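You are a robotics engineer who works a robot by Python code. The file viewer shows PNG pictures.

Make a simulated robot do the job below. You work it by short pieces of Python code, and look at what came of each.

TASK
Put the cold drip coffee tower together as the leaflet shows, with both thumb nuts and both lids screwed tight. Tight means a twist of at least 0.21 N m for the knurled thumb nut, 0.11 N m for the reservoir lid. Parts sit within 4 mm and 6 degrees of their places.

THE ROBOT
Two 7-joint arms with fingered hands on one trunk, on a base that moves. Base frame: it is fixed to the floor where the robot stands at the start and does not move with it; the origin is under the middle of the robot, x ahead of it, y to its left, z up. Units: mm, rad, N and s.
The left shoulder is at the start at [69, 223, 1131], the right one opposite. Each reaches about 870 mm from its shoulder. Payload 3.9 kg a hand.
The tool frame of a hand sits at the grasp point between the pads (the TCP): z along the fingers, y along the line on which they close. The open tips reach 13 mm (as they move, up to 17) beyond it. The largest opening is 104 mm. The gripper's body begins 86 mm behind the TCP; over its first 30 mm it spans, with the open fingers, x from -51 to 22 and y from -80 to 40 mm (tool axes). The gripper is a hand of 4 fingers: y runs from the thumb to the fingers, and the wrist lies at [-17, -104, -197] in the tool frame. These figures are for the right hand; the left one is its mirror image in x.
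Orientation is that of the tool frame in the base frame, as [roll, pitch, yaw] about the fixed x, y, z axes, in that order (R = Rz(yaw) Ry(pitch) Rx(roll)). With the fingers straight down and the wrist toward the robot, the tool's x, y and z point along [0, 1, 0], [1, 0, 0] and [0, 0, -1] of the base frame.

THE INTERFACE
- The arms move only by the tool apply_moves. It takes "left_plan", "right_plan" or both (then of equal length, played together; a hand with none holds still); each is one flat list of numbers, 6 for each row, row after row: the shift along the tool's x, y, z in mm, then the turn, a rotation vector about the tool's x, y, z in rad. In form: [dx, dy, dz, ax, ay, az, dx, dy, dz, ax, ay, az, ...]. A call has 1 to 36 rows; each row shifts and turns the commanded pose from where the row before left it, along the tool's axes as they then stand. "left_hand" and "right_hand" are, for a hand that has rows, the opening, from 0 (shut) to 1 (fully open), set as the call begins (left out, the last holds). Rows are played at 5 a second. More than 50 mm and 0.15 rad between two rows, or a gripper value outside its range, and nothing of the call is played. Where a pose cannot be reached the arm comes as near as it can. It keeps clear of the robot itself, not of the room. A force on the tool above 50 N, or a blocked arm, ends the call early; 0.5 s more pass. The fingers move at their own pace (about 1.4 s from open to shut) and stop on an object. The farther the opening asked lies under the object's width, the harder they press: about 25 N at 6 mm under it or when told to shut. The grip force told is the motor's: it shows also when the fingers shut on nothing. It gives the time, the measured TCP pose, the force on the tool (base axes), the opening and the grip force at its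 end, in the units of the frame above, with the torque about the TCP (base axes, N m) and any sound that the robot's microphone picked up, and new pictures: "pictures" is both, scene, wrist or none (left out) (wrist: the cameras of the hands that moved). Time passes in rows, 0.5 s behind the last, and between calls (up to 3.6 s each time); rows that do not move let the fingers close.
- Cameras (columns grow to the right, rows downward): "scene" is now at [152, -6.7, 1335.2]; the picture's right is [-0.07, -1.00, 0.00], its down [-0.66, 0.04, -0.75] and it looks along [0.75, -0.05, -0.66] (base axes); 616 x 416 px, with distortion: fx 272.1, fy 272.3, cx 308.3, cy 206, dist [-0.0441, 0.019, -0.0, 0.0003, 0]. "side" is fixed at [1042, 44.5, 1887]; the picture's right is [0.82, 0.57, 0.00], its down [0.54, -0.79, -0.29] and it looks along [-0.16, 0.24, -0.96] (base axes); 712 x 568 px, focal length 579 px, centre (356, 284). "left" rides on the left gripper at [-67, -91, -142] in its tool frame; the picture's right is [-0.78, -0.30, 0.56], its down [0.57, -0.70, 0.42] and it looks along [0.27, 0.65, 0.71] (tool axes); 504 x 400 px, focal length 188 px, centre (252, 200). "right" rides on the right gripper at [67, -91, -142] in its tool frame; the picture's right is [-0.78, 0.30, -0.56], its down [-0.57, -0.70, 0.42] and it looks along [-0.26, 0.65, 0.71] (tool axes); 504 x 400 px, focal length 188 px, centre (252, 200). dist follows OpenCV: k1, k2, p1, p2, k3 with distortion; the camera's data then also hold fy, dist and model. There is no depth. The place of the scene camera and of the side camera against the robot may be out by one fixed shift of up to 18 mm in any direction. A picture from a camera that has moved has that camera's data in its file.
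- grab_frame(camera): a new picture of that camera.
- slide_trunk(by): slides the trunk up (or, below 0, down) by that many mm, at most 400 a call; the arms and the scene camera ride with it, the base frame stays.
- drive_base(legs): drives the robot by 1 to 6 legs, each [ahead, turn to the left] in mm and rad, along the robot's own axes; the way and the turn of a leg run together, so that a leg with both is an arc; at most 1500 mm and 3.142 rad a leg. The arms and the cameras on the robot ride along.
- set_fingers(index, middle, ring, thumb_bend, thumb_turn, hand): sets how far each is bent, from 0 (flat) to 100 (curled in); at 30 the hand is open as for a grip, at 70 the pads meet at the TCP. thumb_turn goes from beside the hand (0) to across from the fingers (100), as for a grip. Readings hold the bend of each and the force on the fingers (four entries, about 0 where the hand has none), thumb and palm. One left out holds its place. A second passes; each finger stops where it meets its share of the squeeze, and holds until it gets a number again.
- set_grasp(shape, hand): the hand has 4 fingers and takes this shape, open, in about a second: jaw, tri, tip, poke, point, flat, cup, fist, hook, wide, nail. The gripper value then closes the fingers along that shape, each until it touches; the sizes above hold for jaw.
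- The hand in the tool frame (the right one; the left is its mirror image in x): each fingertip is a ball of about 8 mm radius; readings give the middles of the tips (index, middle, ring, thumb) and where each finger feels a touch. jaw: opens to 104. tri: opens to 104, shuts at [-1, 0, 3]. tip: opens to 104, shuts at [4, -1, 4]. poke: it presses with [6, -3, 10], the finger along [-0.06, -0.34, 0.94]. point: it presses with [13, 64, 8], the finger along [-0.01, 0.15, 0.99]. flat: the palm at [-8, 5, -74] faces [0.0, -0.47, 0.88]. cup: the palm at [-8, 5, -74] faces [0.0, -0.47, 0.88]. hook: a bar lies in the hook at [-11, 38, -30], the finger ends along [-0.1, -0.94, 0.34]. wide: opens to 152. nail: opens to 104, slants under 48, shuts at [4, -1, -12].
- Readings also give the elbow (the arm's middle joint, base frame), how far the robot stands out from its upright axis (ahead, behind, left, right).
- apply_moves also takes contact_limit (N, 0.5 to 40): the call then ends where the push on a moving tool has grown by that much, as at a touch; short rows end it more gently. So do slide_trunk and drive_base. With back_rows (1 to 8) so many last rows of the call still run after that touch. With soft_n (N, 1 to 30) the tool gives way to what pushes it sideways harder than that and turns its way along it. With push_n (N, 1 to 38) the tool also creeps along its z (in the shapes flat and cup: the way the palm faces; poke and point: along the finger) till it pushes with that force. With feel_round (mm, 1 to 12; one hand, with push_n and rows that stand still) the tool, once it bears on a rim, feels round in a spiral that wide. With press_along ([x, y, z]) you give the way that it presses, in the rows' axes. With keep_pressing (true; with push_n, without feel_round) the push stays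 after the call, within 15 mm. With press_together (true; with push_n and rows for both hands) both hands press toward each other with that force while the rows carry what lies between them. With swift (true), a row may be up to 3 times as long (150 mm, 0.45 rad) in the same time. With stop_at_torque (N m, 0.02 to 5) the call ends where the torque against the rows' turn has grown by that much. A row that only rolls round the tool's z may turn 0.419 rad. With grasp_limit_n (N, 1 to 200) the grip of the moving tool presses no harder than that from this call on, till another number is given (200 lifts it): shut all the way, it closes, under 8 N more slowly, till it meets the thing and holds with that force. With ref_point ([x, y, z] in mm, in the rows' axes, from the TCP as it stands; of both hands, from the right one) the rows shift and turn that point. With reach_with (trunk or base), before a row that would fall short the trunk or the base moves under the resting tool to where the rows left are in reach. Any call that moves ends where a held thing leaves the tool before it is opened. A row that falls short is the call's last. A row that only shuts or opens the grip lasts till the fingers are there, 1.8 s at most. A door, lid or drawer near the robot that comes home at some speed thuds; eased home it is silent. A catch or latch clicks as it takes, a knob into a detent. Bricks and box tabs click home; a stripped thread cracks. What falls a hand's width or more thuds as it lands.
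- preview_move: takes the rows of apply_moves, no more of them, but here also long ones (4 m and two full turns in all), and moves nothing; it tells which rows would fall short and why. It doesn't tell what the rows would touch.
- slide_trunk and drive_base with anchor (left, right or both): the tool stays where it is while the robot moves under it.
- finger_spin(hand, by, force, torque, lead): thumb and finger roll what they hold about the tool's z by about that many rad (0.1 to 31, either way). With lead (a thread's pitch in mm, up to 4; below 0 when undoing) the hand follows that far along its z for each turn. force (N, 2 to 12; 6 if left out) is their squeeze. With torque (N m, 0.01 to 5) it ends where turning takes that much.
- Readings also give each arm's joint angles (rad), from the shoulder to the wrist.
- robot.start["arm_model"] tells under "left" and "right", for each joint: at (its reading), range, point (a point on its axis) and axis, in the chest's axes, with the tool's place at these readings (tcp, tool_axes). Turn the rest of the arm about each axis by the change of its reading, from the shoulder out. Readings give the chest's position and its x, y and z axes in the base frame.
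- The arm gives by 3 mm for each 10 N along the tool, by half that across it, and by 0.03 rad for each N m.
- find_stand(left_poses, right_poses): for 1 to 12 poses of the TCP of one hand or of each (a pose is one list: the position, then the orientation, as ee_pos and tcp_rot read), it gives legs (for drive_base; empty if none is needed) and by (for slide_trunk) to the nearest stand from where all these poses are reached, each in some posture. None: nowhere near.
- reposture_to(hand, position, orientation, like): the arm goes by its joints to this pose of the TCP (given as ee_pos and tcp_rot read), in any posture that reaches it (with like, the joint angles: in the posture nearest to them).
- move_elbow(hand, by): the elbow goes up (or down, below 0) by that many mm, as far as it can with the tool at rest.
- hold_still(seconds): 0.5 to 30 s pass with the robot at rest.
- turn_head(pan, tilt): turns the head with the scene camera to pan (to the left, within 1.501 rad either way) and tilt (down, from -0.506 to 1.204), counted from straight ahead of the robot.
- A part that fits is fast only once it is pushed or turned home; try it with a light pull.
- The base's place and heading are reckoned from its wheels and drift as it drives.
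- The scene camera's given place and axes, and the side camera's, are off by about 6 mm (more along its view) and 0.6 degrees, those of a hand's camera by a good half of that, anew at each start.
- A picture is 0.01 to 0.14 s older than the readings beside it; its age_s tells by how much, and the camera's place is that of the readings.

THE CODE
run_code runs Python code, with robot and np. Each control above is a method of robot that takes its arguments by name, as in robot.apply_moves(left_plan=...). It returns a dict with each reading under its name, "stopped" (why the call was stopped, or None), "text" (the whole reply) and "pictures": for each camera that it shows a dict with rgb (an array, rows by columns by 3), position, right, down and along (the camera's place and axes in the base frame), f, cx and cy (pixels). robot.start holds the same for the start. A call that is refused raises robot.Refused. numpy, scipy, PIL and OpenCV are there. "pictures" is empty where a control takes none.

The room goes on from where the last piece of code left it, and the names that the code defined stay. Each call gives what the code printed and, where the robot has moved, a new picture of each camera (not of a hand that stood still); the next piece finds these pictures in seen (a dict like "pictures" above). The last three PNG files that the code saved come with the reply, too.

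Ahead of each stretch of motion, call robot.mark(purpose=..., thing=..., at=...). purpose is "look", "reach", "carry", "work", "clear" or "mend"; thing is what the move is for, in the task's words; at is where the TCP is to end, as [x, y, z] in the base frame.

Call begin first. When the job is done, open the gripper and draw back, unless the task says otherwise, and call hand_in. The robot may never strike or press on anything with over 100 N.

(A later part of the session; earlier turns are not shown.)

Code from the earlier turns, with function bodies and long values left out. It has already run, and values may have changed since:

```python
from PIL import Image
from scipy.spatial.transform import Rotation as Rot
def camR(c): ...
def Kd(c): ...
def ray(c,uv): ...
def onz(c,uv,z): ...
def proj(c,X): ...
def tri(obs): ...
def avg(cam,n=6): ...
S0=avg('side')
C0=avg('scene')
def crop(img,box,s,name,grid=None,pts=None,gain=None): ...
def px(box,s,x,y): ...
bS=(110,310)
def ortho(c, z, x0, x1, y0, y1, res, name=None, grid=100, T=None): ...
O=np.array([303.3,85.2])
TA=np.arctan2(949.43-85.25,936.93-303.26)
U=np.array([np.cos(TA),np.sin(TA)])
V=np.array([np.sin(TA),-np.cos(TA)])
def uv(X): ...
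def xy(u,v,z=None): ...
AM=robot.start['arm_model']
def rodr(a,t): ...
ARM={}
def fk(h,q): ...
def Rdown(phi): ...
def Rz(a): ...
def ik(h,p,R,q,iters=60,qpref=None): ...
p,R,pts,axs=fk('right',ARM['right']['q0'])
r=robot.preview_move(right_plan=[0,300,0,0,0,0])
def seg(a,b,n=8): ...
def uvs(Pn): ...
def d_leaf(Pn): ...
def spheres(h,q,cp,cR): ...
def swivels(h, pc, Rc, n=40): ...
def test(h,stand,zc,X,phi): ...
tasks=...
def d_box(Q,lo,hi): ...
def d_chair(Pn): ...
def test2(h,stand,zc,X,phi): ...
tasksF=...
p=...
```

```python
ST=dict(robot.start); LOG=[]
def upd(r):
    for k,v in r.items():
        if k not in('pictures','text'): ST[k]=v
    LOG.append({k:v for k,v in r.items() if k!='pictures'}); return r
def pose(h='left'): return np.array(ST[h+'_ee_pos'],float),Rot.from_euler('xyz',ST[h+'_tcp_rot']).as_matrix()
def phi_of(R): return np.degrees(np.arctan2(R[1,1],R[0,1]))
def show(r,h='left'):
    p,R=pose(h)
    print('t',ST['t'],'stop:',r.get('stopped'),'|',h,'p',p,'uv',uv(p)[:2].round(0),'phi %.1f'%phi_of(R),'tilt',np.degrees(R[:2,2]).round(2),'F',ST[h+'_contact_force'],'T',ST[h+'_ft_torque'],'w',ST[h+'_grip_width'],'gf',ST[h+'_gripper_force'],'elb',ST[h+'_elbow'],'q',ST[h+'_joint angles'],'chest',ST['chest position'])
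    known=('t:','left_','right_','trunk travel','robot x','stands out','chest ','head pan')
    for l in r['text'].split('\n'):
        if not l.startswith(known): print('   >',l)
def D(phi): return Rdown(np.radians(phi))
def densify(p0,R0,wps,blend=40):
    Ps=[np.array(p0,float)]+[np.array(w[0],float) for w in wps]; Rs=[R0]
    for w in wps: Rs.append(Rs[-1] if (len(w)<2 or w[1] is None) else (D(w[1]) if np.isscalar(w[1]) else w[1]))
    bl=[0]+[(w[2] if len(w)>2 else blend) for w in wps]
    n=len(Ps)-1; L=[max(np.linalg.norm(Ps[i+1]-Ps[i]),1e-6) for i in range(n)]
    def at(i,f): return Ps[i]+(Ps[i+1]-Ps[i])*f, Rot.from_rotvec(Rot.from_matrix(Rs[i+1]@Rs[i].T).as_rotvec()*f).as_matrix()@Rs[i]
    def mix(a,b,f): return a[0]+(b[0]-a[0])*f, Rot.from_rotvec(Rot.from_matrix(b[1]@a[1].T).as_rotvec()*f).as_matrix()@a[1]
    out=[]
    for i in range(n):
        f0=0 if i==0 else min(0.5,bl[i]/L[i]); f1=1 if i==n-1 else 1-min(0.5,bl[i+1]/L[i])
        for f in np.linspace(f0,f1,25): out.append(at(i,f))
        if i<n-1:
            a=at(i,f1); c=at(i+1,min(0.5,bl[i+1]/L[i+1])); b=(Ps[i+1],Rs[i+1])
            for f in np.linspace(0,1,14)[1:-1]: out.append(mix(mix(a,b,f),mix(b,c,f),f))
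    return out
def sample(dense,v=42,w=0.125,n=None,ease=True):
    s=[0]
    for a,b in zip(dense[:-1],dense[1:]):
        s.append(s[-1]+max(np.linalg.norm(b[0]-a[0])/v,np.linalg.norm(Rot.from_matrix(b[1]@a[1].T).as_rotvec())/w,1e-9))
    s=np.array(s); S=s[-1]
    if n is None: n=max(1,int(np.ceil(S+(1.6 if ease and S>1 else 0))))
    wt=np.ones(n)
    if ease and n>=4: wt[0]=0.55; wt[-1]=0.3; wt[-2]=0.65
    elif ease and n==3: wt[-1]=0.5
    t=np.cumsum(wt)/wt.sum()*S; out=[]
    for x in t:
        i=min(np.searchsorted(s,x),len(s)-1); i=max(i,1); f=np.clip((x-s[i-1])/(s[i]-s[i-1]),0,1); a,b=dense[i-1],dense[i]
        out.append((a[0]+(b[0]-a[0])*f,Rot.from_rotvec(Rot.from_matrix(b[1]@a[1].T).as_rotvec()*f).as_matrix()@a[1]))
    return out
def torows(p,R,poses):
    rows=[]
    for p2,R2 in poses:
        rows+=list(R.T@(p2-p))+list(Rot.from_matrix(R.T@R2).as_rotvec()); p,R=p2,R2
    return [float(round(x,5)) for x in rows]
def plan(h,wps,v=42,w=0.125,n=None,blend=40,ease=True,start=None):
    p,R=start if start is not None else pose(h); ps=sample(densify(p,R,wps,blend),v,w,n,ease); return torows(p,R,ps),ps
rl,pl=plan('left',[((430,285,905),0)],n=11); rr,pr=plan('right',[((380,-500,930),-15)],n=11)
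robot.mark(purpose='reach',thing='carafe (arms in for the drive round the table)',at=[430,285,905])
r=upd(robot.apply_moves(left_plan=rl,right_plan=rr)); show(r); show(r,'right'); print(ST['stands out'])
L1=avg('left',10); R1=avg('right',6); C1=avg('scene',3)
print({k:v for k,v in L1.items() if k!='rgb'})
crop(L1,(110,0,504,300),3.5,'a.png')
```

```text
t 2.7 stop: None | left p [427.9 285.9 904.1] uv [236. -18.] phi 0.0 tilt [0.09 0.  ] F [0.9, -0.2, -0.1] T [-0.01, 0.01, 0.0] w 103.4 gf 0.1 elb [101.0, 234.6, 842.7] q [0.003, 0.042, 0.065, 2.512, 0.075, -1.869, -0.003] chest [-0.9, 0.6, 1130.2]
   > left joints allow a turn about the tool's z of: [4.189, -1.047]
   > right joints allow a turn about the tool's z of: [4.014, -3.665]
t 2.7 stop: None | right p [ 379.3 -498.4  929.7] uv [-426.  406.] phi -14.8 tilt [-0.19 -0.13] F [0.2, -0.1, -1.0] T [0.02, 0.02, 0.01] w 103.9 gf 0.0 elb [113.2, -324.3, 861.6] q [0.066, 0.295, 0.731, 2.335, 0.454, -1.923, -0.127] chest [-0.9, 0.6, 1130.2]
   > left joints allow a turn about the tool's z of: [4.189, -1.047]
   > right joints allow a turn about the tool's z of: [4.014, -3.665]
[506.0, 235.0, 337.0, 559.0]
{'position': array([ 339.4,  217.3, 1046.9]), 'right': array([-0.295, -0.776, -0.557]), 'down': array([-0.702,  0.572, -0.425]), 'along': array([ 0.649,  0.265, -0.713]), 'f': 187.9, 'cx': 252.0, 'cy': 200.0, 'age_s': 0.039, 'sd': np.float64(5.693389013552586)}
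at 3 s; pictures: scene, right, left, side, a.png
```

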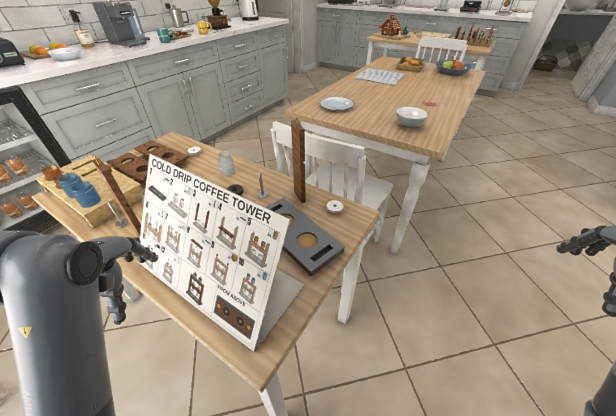

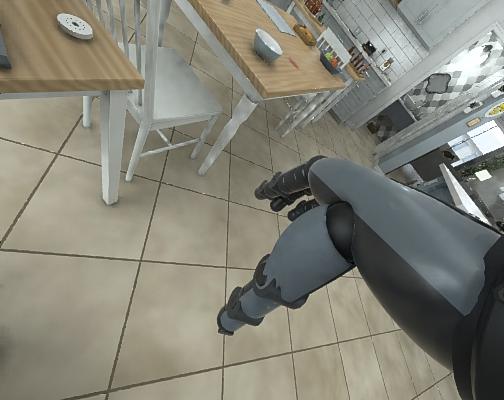

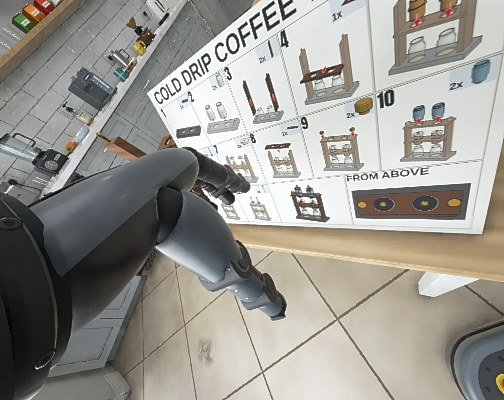

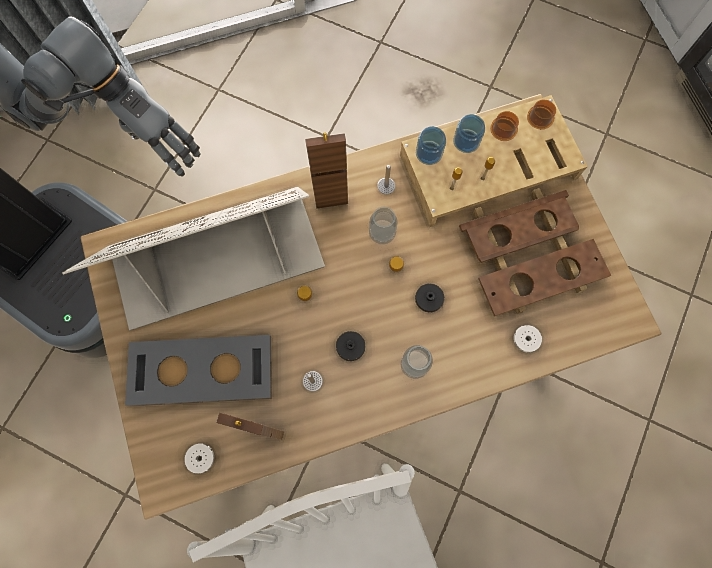

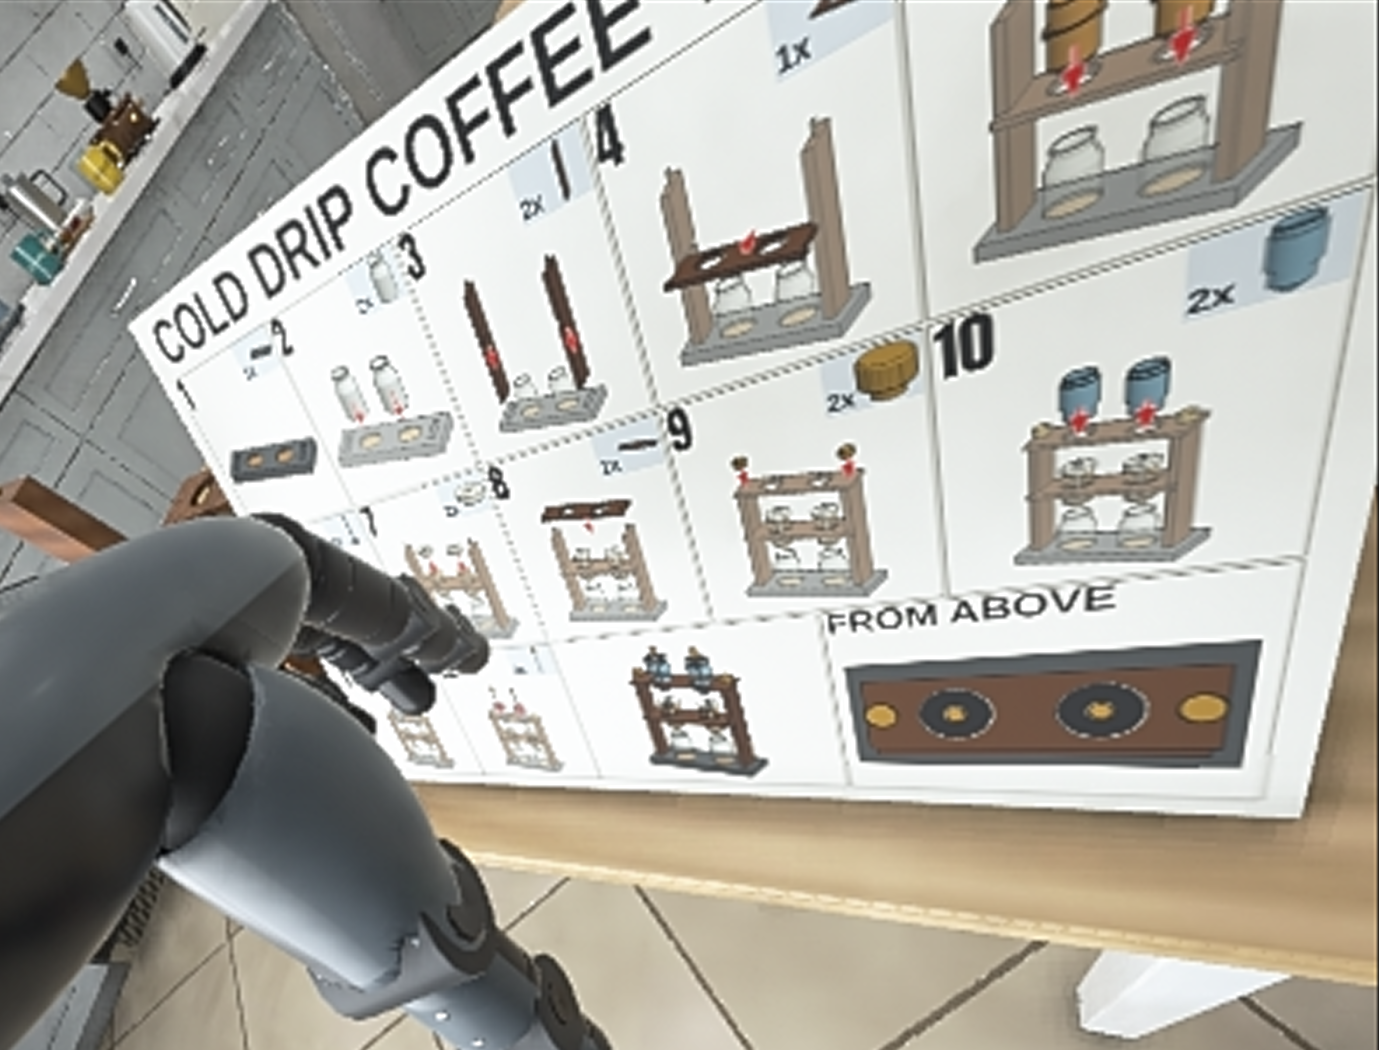

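```python
def simdrive(x,y,th,legs):
    out=[(x,y,th)]
    for d,a in legs:
        n=30
        for i in range(n):
            x+=d/n*np.cos(th+a/n/2); y+=d/n*np.sin(th+a/n/2); th+=a/n; out.append((x,y,th))
    return np.array(out)
def clear(tr,pts,hl=235,hw=220,rc=70):
    res=[]
    for p in pts:
        X=xy(*p); d=X-tr[:,:2]; lx=d[:,0]*np.cos(tr[:,2])+d[:,1]*np.sin(tr[:,2]); ly=-d[:,0]*np.sin(tr[:,2])+d[:,1]*np.cos(tr[:,2])
        res.append(round((np.hypot(np.maximum(0,np.abs(lx)-hl+rc),np.maximum(0,np.abs(ly)-hw+rc))-rc).min()))
    return res
for p in [(104,204),(118,203),(111,206)]: print(uv(onz(R1,p,0)))
for p in [(419,293),(435,298),(420,288)]: print(uv(onz(L1,p,0)))
print(uv(onz(R1,(128,181),0)),uv(onz(R1,(204,175),0)),uv(onz(C1,(396,252),0)))
legs=[(0,np.radians(72)),(620,np.radians(-18.25)),(700,0),(545,-np.pi/2),(480,0),(470,-np.radians(80))]
tr=simdrive(0,0,0,legs)
for i in range(0,181,30): print(uv(tr[i,:2]),np.degrees(tr[i,2]))
print(clear(tr,[(15,15),(65,15),(1007,15),(1057,15),(1057,579),(1007,579)]))
crop(R1,(60,20,260,220),5,'a.png',grid=20)
```

```text
[ 22.276 529.133   0.   ]
[ -0.901 580.318   0.   ]
[ -0.9  547.48   0.  ]
[60.582 36.21   0.   ]
[15.827 29.132  0.   ]
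[56.112 55.442  0.   ]
[ 90.922 685.8     0.   ] [ -60.601 1123.631    0.   ] [ -46.975 1141.893    0.   ]
[-248.057 -194.21 ] 0.0
[-248.057 -194.21 ] 71.99999999999999
[ 361.513 -292.133] 53.749999999999886
[1061.513 -292.147] 53.749999999999886
[1408.517   54.843] -36.2500000000001
[1408.527  534.843] -36.2500000000001
[1130.348  866.378] -116.25000000000001
[43, 61, 87, 87, 76, 84]
at 3 s; pictures: a.png
```

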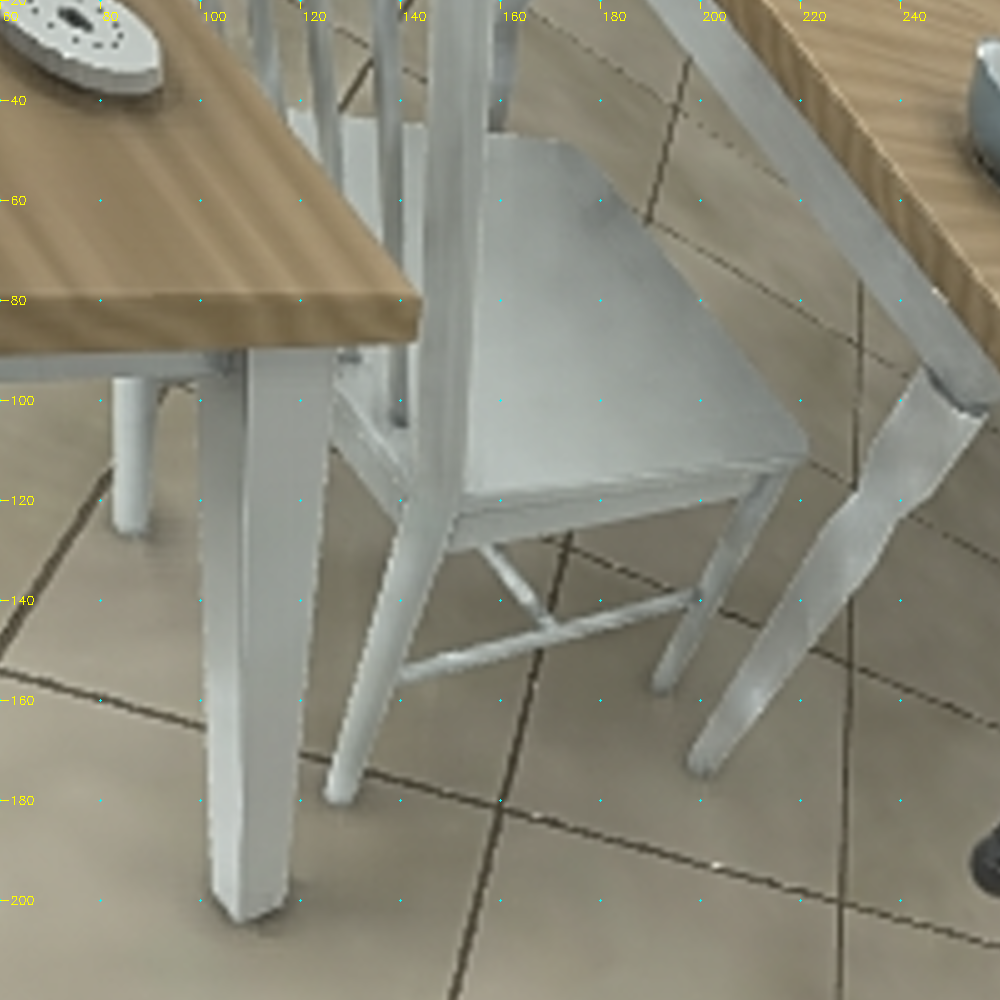

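```python
robot.mark(purpose='reach',thing='carafe (drive to the far side of the table)',at=[820,467,1205])
r=upd(robot.slide_trunk(by=300)); show(r)
legs=[(0,np.radians(73)),(620,np.radians(-19.25)),(700,0),(550,-np.pi/2)]
r=upd(robot.drive_base(legs=[[float(a),float(b)] for a,b in legs])); show(r); b=ST['robot x, y, heading']; print(b,uv(b[:2]),np.degrees(b[2]))
```

```text
t 7.0 stop: None | left p [ 430.8  284.4 1202.5] uv [236. -15.] phi 0.0 tilt [-0.02 -0.  ] F [0.1, -1.0, -0.2] T [0.01, -0.01, 0.02] w 103.4 gf 0.0 elb [97.5, 237.6, 1141.3] q [0.002, 0.04, 0.065, 2.51, 0.073, -1.868, -0.007] chest [1.3, -0.4, 1430.5]
t 21.5 stop: None | left p [1695.5 1222.9 1203.6] uv [1741.  450.] phi -34.5 tilt [ 0.08 -0.05] F [-0.5, -0.1, 0.0] T [-0.01, 0.03, -0.01] w 103.4 gf 0.1 elb [1398.8, 1365.5, 1141.0] q [0.005, 0.04, 0.068, 2.51, 0.075, -1.871, -0.007] chest [1179.9, 1228.8, 1429.2]
   > cut short: leg 4
[1177.7, 1229.5, -0.606] [1439.856   28.49 ] -34.72124238492788
at 21 s; pictures: scene, right, left, side
```

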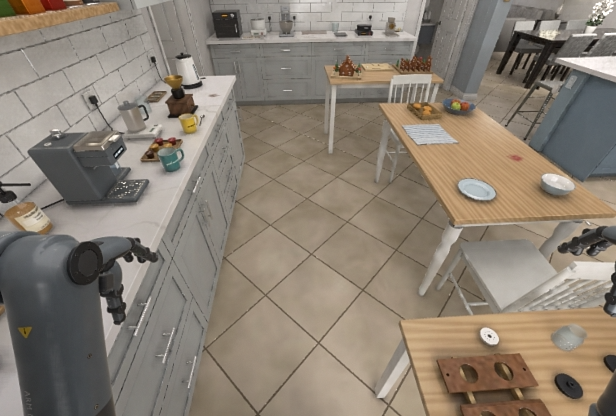

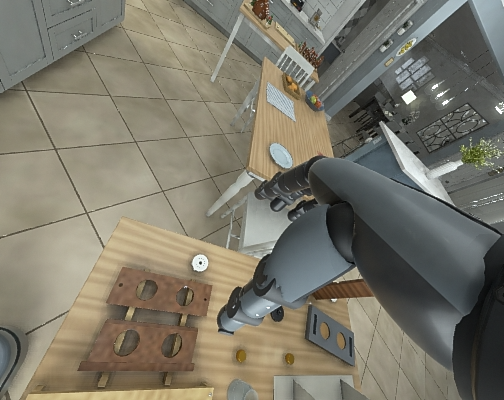

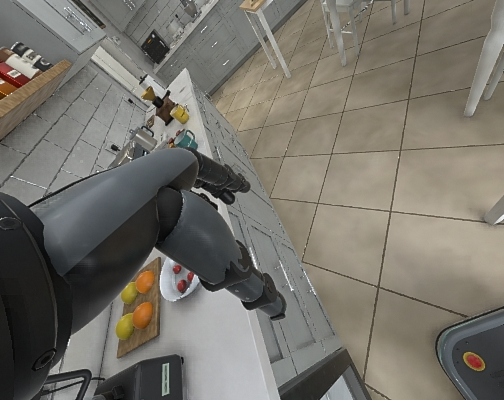

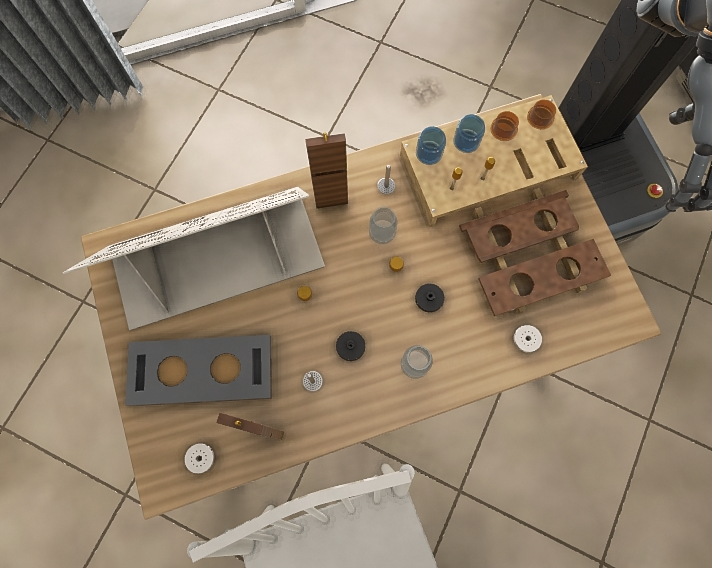

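```python
print([l for l in r['text'].split('\n') if not l.startswith(('left_','right_'))], r['stopped'])
C2=avg('scene',3); R2=avg('right',8); L2=avg('left',6); S2=avg('side',3)
crop(C2,(360,200,616,416),4.5,'a.png',grid=20)
crop(R2,(60,200,370,400),4,'b.png',grid=20)
```

```text
['t: 21.5', 'trunk travel left (down, up): [-883.0, 57.0]', 'robot x, y, heading: [1177.7, 1229.5, -0.606]', 'stands out: [506.0, 235.0, 337.0, 560.0]', 'chest position: [1179.9, 1228.8, 1429.2]', 'chest axes: [[0.8253, -0.5647, -0.0002], [0.5647, 0.8253, 0.0001], [0.0001, -0.0002, 1.0]]', 'head pan, tilt: [-0.068, 0.721]', 'cut short: leg 4'] None
at 21 s; pictures: a.png, b.png
```

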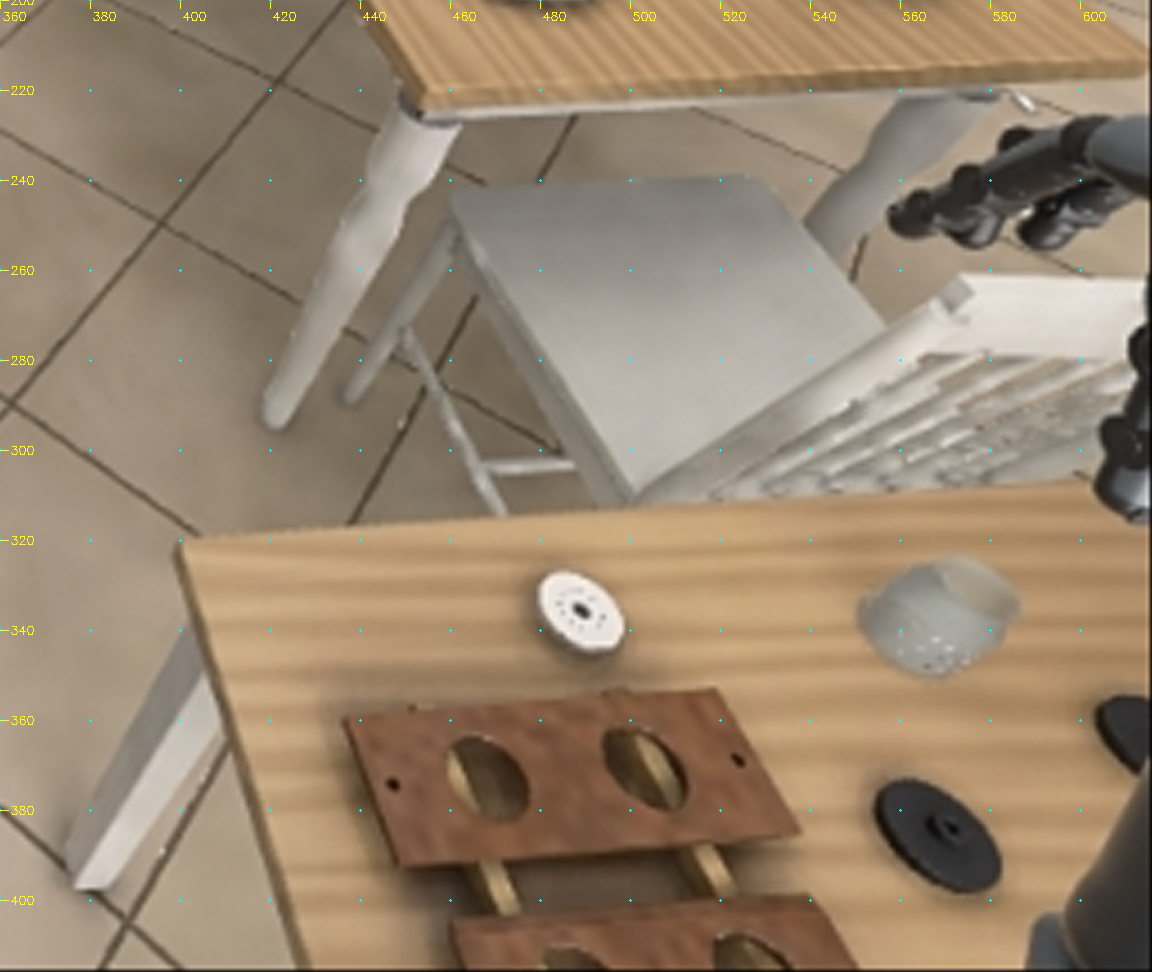

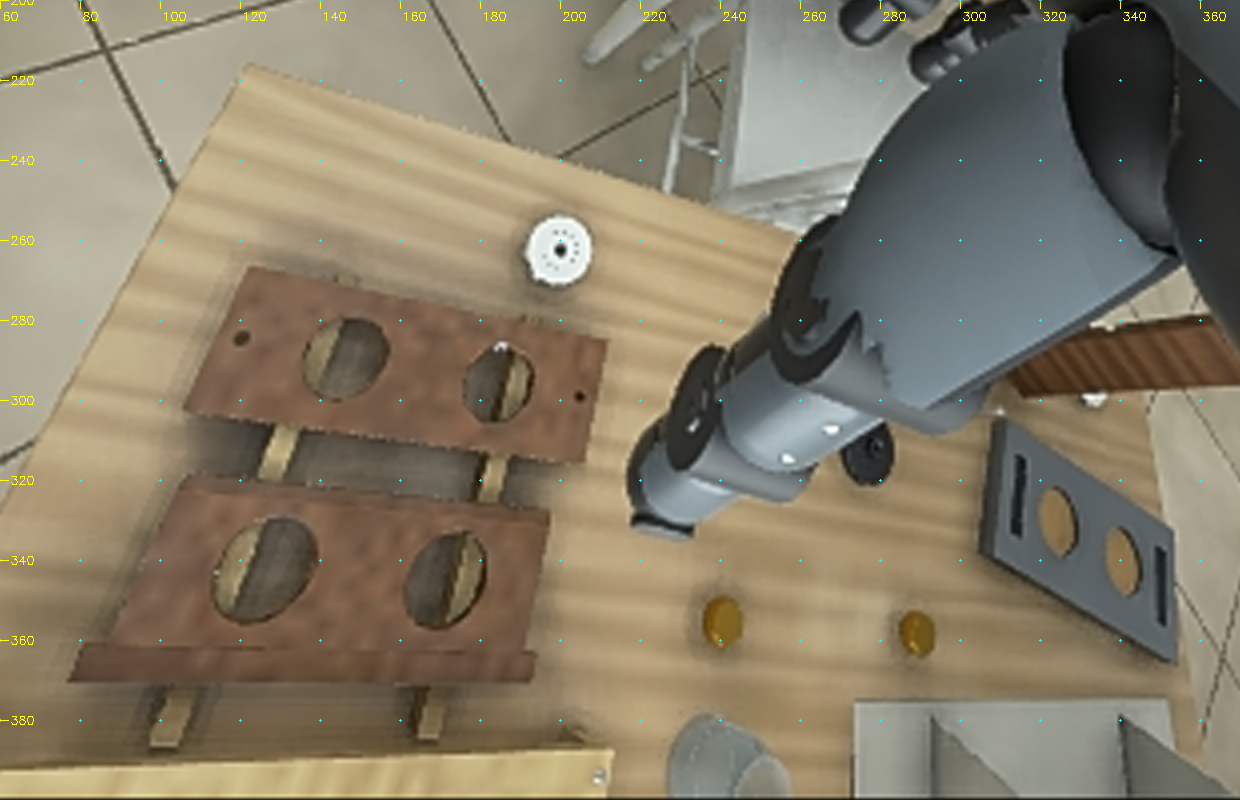

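```python
b=(360,200)
print('corner',uv(onz(C2,px(b,4.5,177,541),733)),uv(onz(R2,px((60,200),4,246,64),733)))
print('disc2',uv(onz(S0,(528,338.3),745)),uv(onz(C2,px(b,4.5,581,610),745)),uv(onz(R2,px((60,200),4,559,250),745)))
print('nut1',uv(onz(S0,(304.4,292.6),750)),uv(onz(R2,px((60,200),4,920,633),750)))
print('baseA',uv(onz(S0,px(bS,6,112,191),752)),uv(onz(R2,px((60,200),4,1176,660),752)))
for n,p in {'legfoot1':(76,889),'legfoot2':(106,886),'legfoot3':(66,850),'t2leg':(276,425),'chairfront':(350,400)}.items(): print(n,uv(onz(C2,px(b,4.5,*p),0)))
print('t2corner',uv(onz(C2,px(b,4.5,425,98),750)),'seat',uv(onz(C2,px(b,4.5,450,200),450)),uv(onz(C2,px(b,4.5,630,495),450)))
print('chair rear leg',uv(onz(R1,(86,127),0)))
crop(S2,(540,0,712,260),4,'a.png',grid=20)
```

```text
corner [1112.503  606.427  733.   ] [1112.671  589.316  733.   ]
disc2 [804.715 517.252 745.   ] [837.508 536.228 745.   ] [846.576 519.44  745.   ]
nut1 [410.876 280.491 750.   ] [447.339 293.854 750.   ]
baseA [ 50.079 262.855 752.   ] [ 82.037 288.739 752.   ]
legfoot1 [1075.97   549.918    0.   ]
legfoot2 [1041.201  551.384    0.   ]
legfoot3 [1079.158  588.689    0.   ]
t2leg [ 649.262 1120.137    0.   ]
chairfront [ 521.862 1156.584    0.   ]
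t2corner [ 726.073 1054.41   750.   ] seat [ 533.213 1166.422  450.   ] [524.432 765.844 450.   ]
chair rear leg [462.363 686.634   0.   ]
at 21 s; pictures: a.png
```

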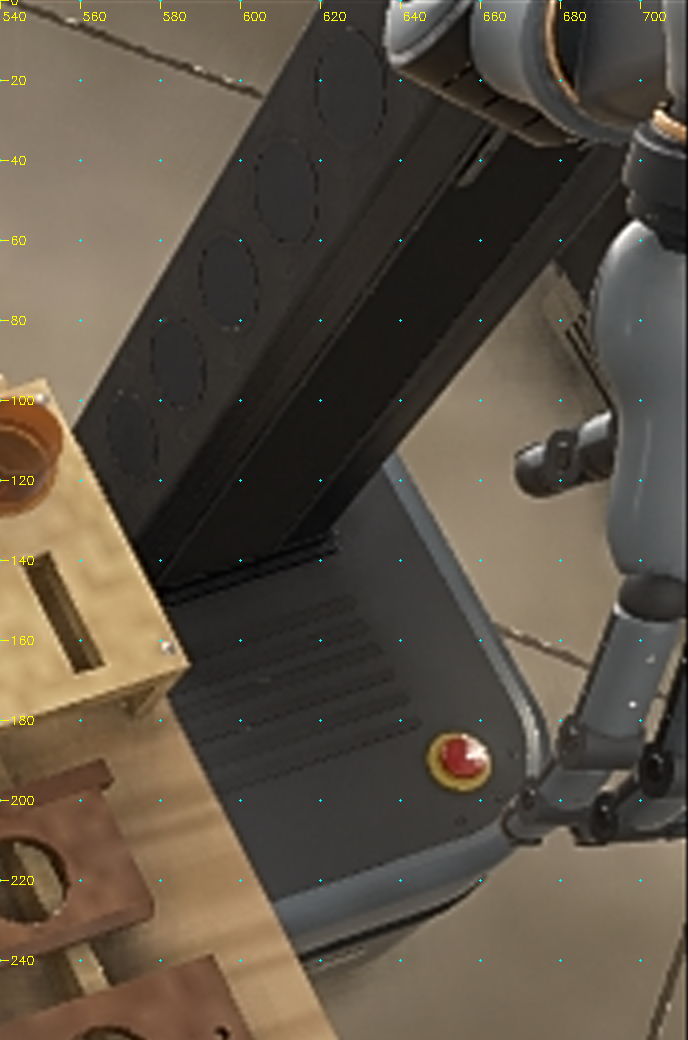

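```python
legs=[(500,0),(581,-np.pi/2),(275*np.radians(35),-np.radians(35))]
r=upd(robot.drive_base(legs=[[float(a),float(b)] for a,b in legs])); show(r); b=ST['robot x, y, heading']; print(b,uv(b[:2]),np.degrees(b[2]))
C3=avg('scene',3); R3=avg('right',8); L3=avg('left',8); S3=avg('side',3)
```

```text
t 30.5 stop: None | left p [1273.8 -104.4 1203.8] uv [421. 895.] phi -158.6 tilt [0.08 0.03] F [0.4, 0.0, 0.1] T [0.01, -0.02, -0.03] w 103.4 gf 0.1 elb [1562.5, 64.8, 1142.0] q [0.005, 0.04, 0.068, 2.51, 0.075, -1.871, -0.007] chest [1569.3, 319.8, 1430.4]
   > cut short: leg 2
[1568.4, 320.2, -2.768] [937.598 881.256] -158.59471769221184
at 30 s; pictures: scene, right, left, side
```

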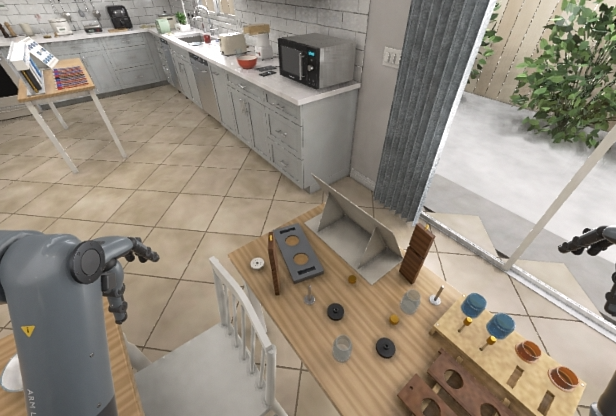

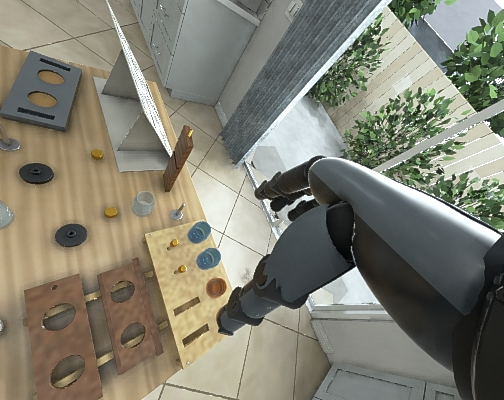

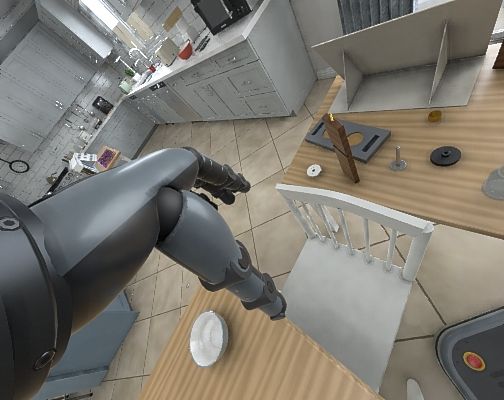

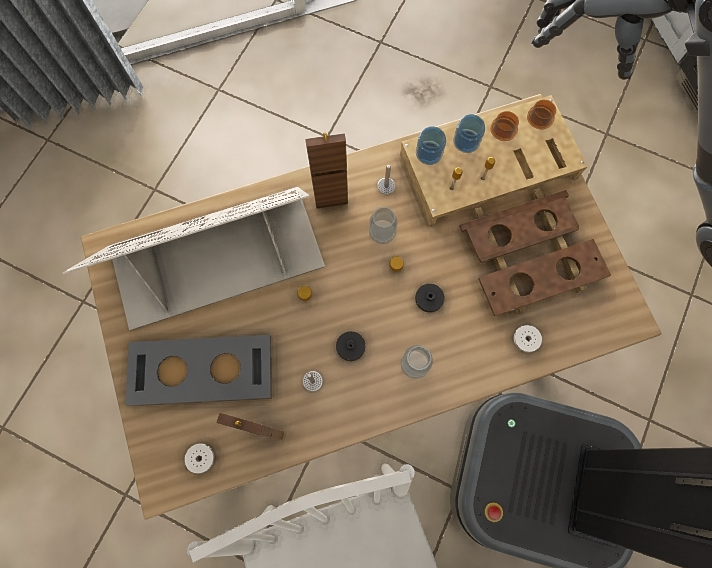

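```python
# landmarks: side px, z, left px, right px, scene px
LM={'nut1':((304.4,292.6),750,(435,114.5),(97,153.5),(352,278.5)),'lid1':((350.4,345.6),745,(445,155),(36.5,172),(336,311.5)),'lid2':((429.5,297),745,None,(71,234),(385.5,347.5)),'disc1':((198.3,458),745,(314,170),None,(257,262.5)),'nut2':((396.4,262.8),750,None,(111,211),(394.5,318.5))}
for j,c in ((2,L3),(3,R3),(4,C3)):
    A=[];B=[]
    for k,l in LM.items():
        if l[j] is not None: A.append(uv(onz(S0,l[0],l[1]))[:2]); B.append(uv(onz(c,l[j],l[1]))[:2])
    print((np.array(B)-np.array(A)).round(0).tolist(), np.array(A).round(0).tolist())
print('button',tri([(L3,(473.5,361.5)),(L2,(473.5,361.5))]))
for z in (200,250,300):
    print(z,[uv(onz(S3,p,z))[:2].round(0) for p in [(511,423),(493,512),(452,480),(560,403),(584,447),(570,531)]], uv(onz(L3,(473.5,361.5),z))[:2].round(0), onz(S0,(67,318),z)[:2].round(0))
print('chair legs',uv(onz(L3,(413,382),0)),uv(onz(L3,(411,282),460)),uv(onz(L3,(379,392),460)))
crop(S3,(370,340,690,568),3.5,'a.png',grid=20)
crop(L3,(330,190,504,400),4,'b.png',grid=20)
```

```text
[[30.0, 45.0], [35.0, 45.0], [41.0, 56.0]] [[411.0, 280.0], [464.0, 414.0], [122.0, 522.0]]
[[41.0, 46.0], [47.0, 41.0], [43.0, 36.0], [37.0, 38.0]] [[411.0, 280.0], [464.0, 414.0], [650.0, 372.0], [611.0, 282.0]]
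[[24.0, 31.0], [34.0, 31.0], [32.0, 26.0], [29.0, 43.0], [26.0, 22.0]] [[411.0, 280.0], [464.0, 414.0], [650.0, 372.0], [122.0, 522.0], [611.0, 282.0]]
button (array([1402.359,  775.265, -586.523]), [522.6, 522.6])
200 [array([850., 676.]), array([709., 877.]), array([635., 763.]), array([1005.,  671.]), array([1017.,  804.]), array([886., 989.])] [762. 904.] [ 104. -116.]
250 [array([837., 674.]), array([700., 869.]), array([628., 759.]), array([987., 669.]), array([999., 798.]), array([872., 978.])] [753. 903.] [ 131. -111.]
300 [array([824., 673.]), array([691., 861.]), array([621., 755.]), array([970., 668.]), array([981., 793.]), array([858., 967.])] [743. 903.] [ 159. -106.]
chair legs [ 670.064 1122.407    0.   ] [536.042 775.821 460.   ] [ 567.362 1128.315  460.   ]
at 30 s; pictures: a.png, b.png
```

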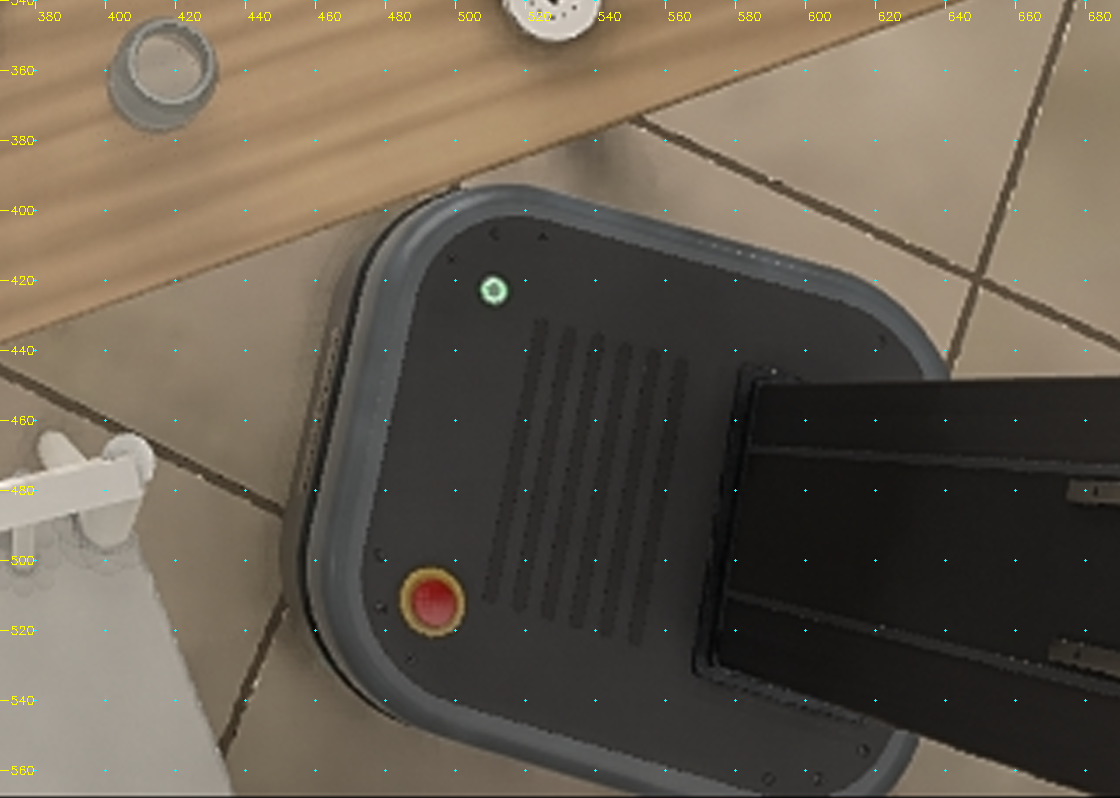

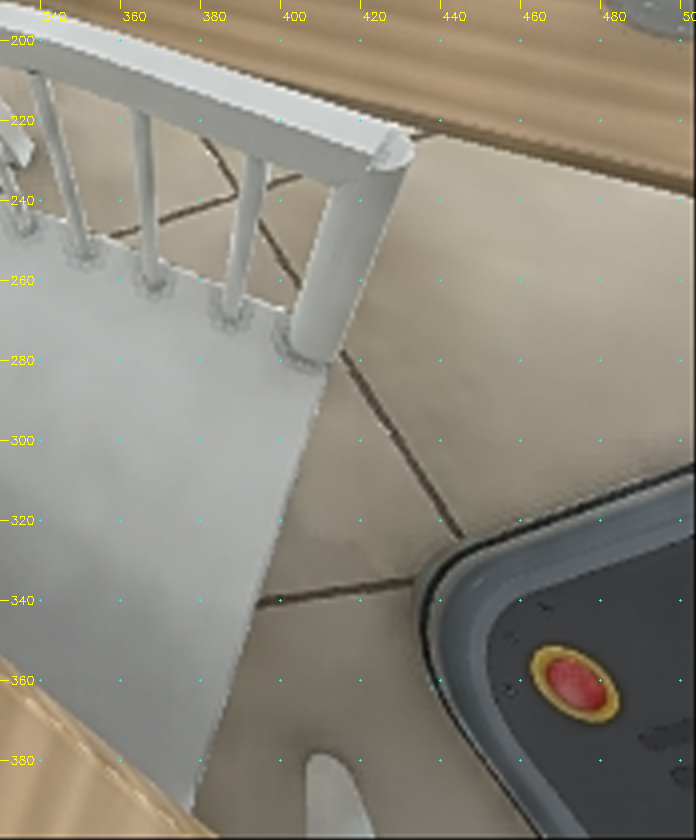

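```python
print('chair foot',uv(onz(S3,(385,467),0)))
r=upd(robot.drive_base(legs=[[35.,0.],[230.,-0.958]])); show(r); b=ST['robot x, y, heading']; print(b,uv(b[:2]),np.degrees(b[2]))
```

```text
chair foot [479.849 675.957   0.   ]
t 38.2 stop: stopped in leg 2: the robot was blocked (base on something outside, ahead, 0.25 m up); the commanded pose is now the measured one | left p [1042.7  -14.6 1203.5] uv [357. 655.] phi -177.5 tilt [0.09 0.  ] F [0.3, -0.2, 0.2] T [-0.01, 0.02, 0.01] w 103.4 gf 0.0 elb [1367.0, 49.8, 1143.7] q [0.005, 0.04, 0.068, 2.51, 0.075, -1.871, -0.007] chest [1457.8, 291.1, 1428.8]
   > stops so far: 1
   > stopped in leg 2: the robot was blocked (base on something outside, ahead, 0.25 m up); the commanded pose is now the measured one
[1454.0, 289.4, -3.095] [845.112 807.213] -177.3304375929898
at 38 s; pictures: scene, right, left, side
```

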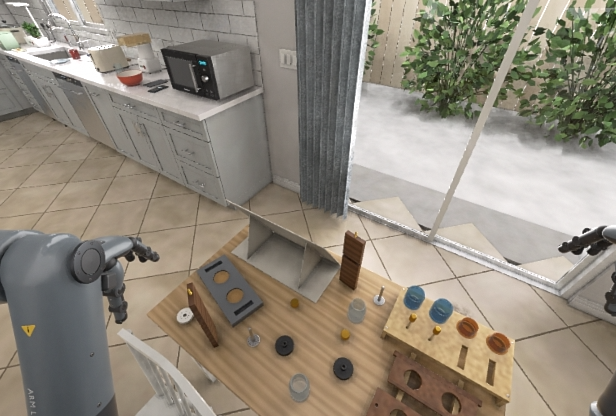

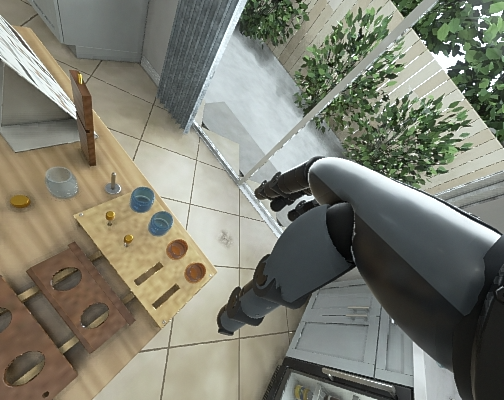

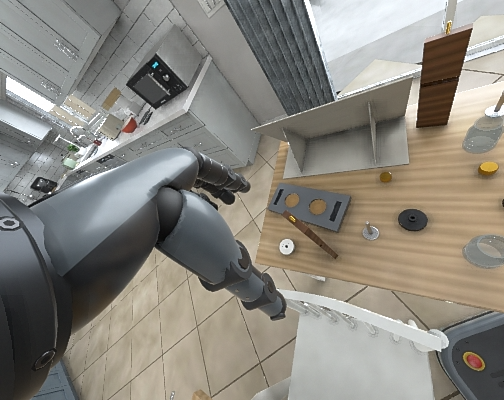

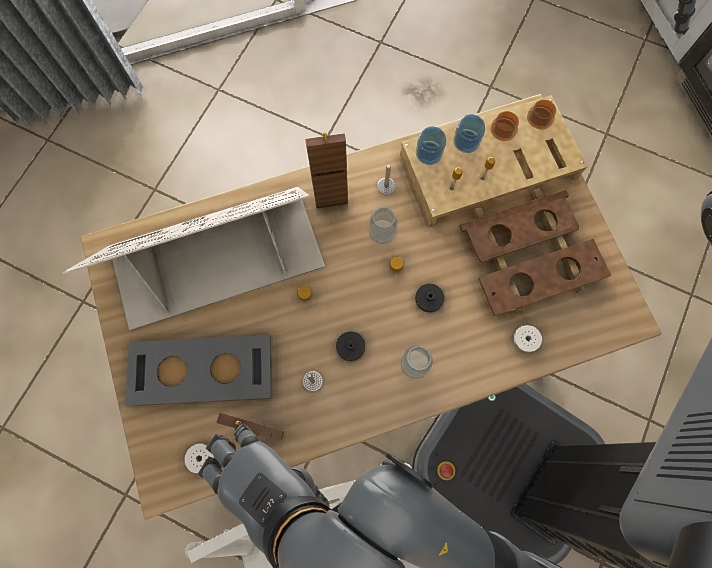

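```python
C4=avg('scene',3); R4=avg('right',8); L4=avg('left',8); S4=avg('side',3)
a=crop(S4,(380,360,640,568),3,None,grid=20); b_=crop(L4,(370,280,504,400),5.2,None,grid=20)
Image.fromarray(np.hstack([a[:624],b_[:624]])).save('a.png')
d=np.abs(S4['rgb']-S0['rgb']).mean(2); print('chair end diff',d[535:565,183:235].mean(), 'table diff',d[240:330,340:480].mean())
for z in (230,260): print(z,[uv(onz(S4,p,z))[:2].round(0) for p in [(492,397.5),(446,470.5),(413,450)]])
print(tri([(S4,(446,470.5))])[0] if 0 else '')
ortho(S3,250,0+550,1150,500,1150,1,'b.png',50,T=(xy(0,0),TA)) if 0 else None
def orthoUV(c,z,u0,u1,v0,v1,res,name=None,grid=100):
    # right=+u, up=-v
    return ortho(c,z,u0,u1,-v1,-v0,res,name,grid,T=(O,TA))
i1=orthoUV(S3,250,400,1200,500,1150,1.2,None,50); i2=orthoUV(S4,250,400,1200,500,1150,1.2,None,50)
Image.fromarray(np.hstack([i1,i2])).save('b.png')
```

```text
chair end diff 8.362891737891738 table diff 9.069444444444445
230 [array([820., 593.]), array([624., 732.]), array([559., 653.])]
260 [array([812., 593.]), array([620., 730.]), array([556., 652.])]
at 38 s; pictures: a.png, b.png
```

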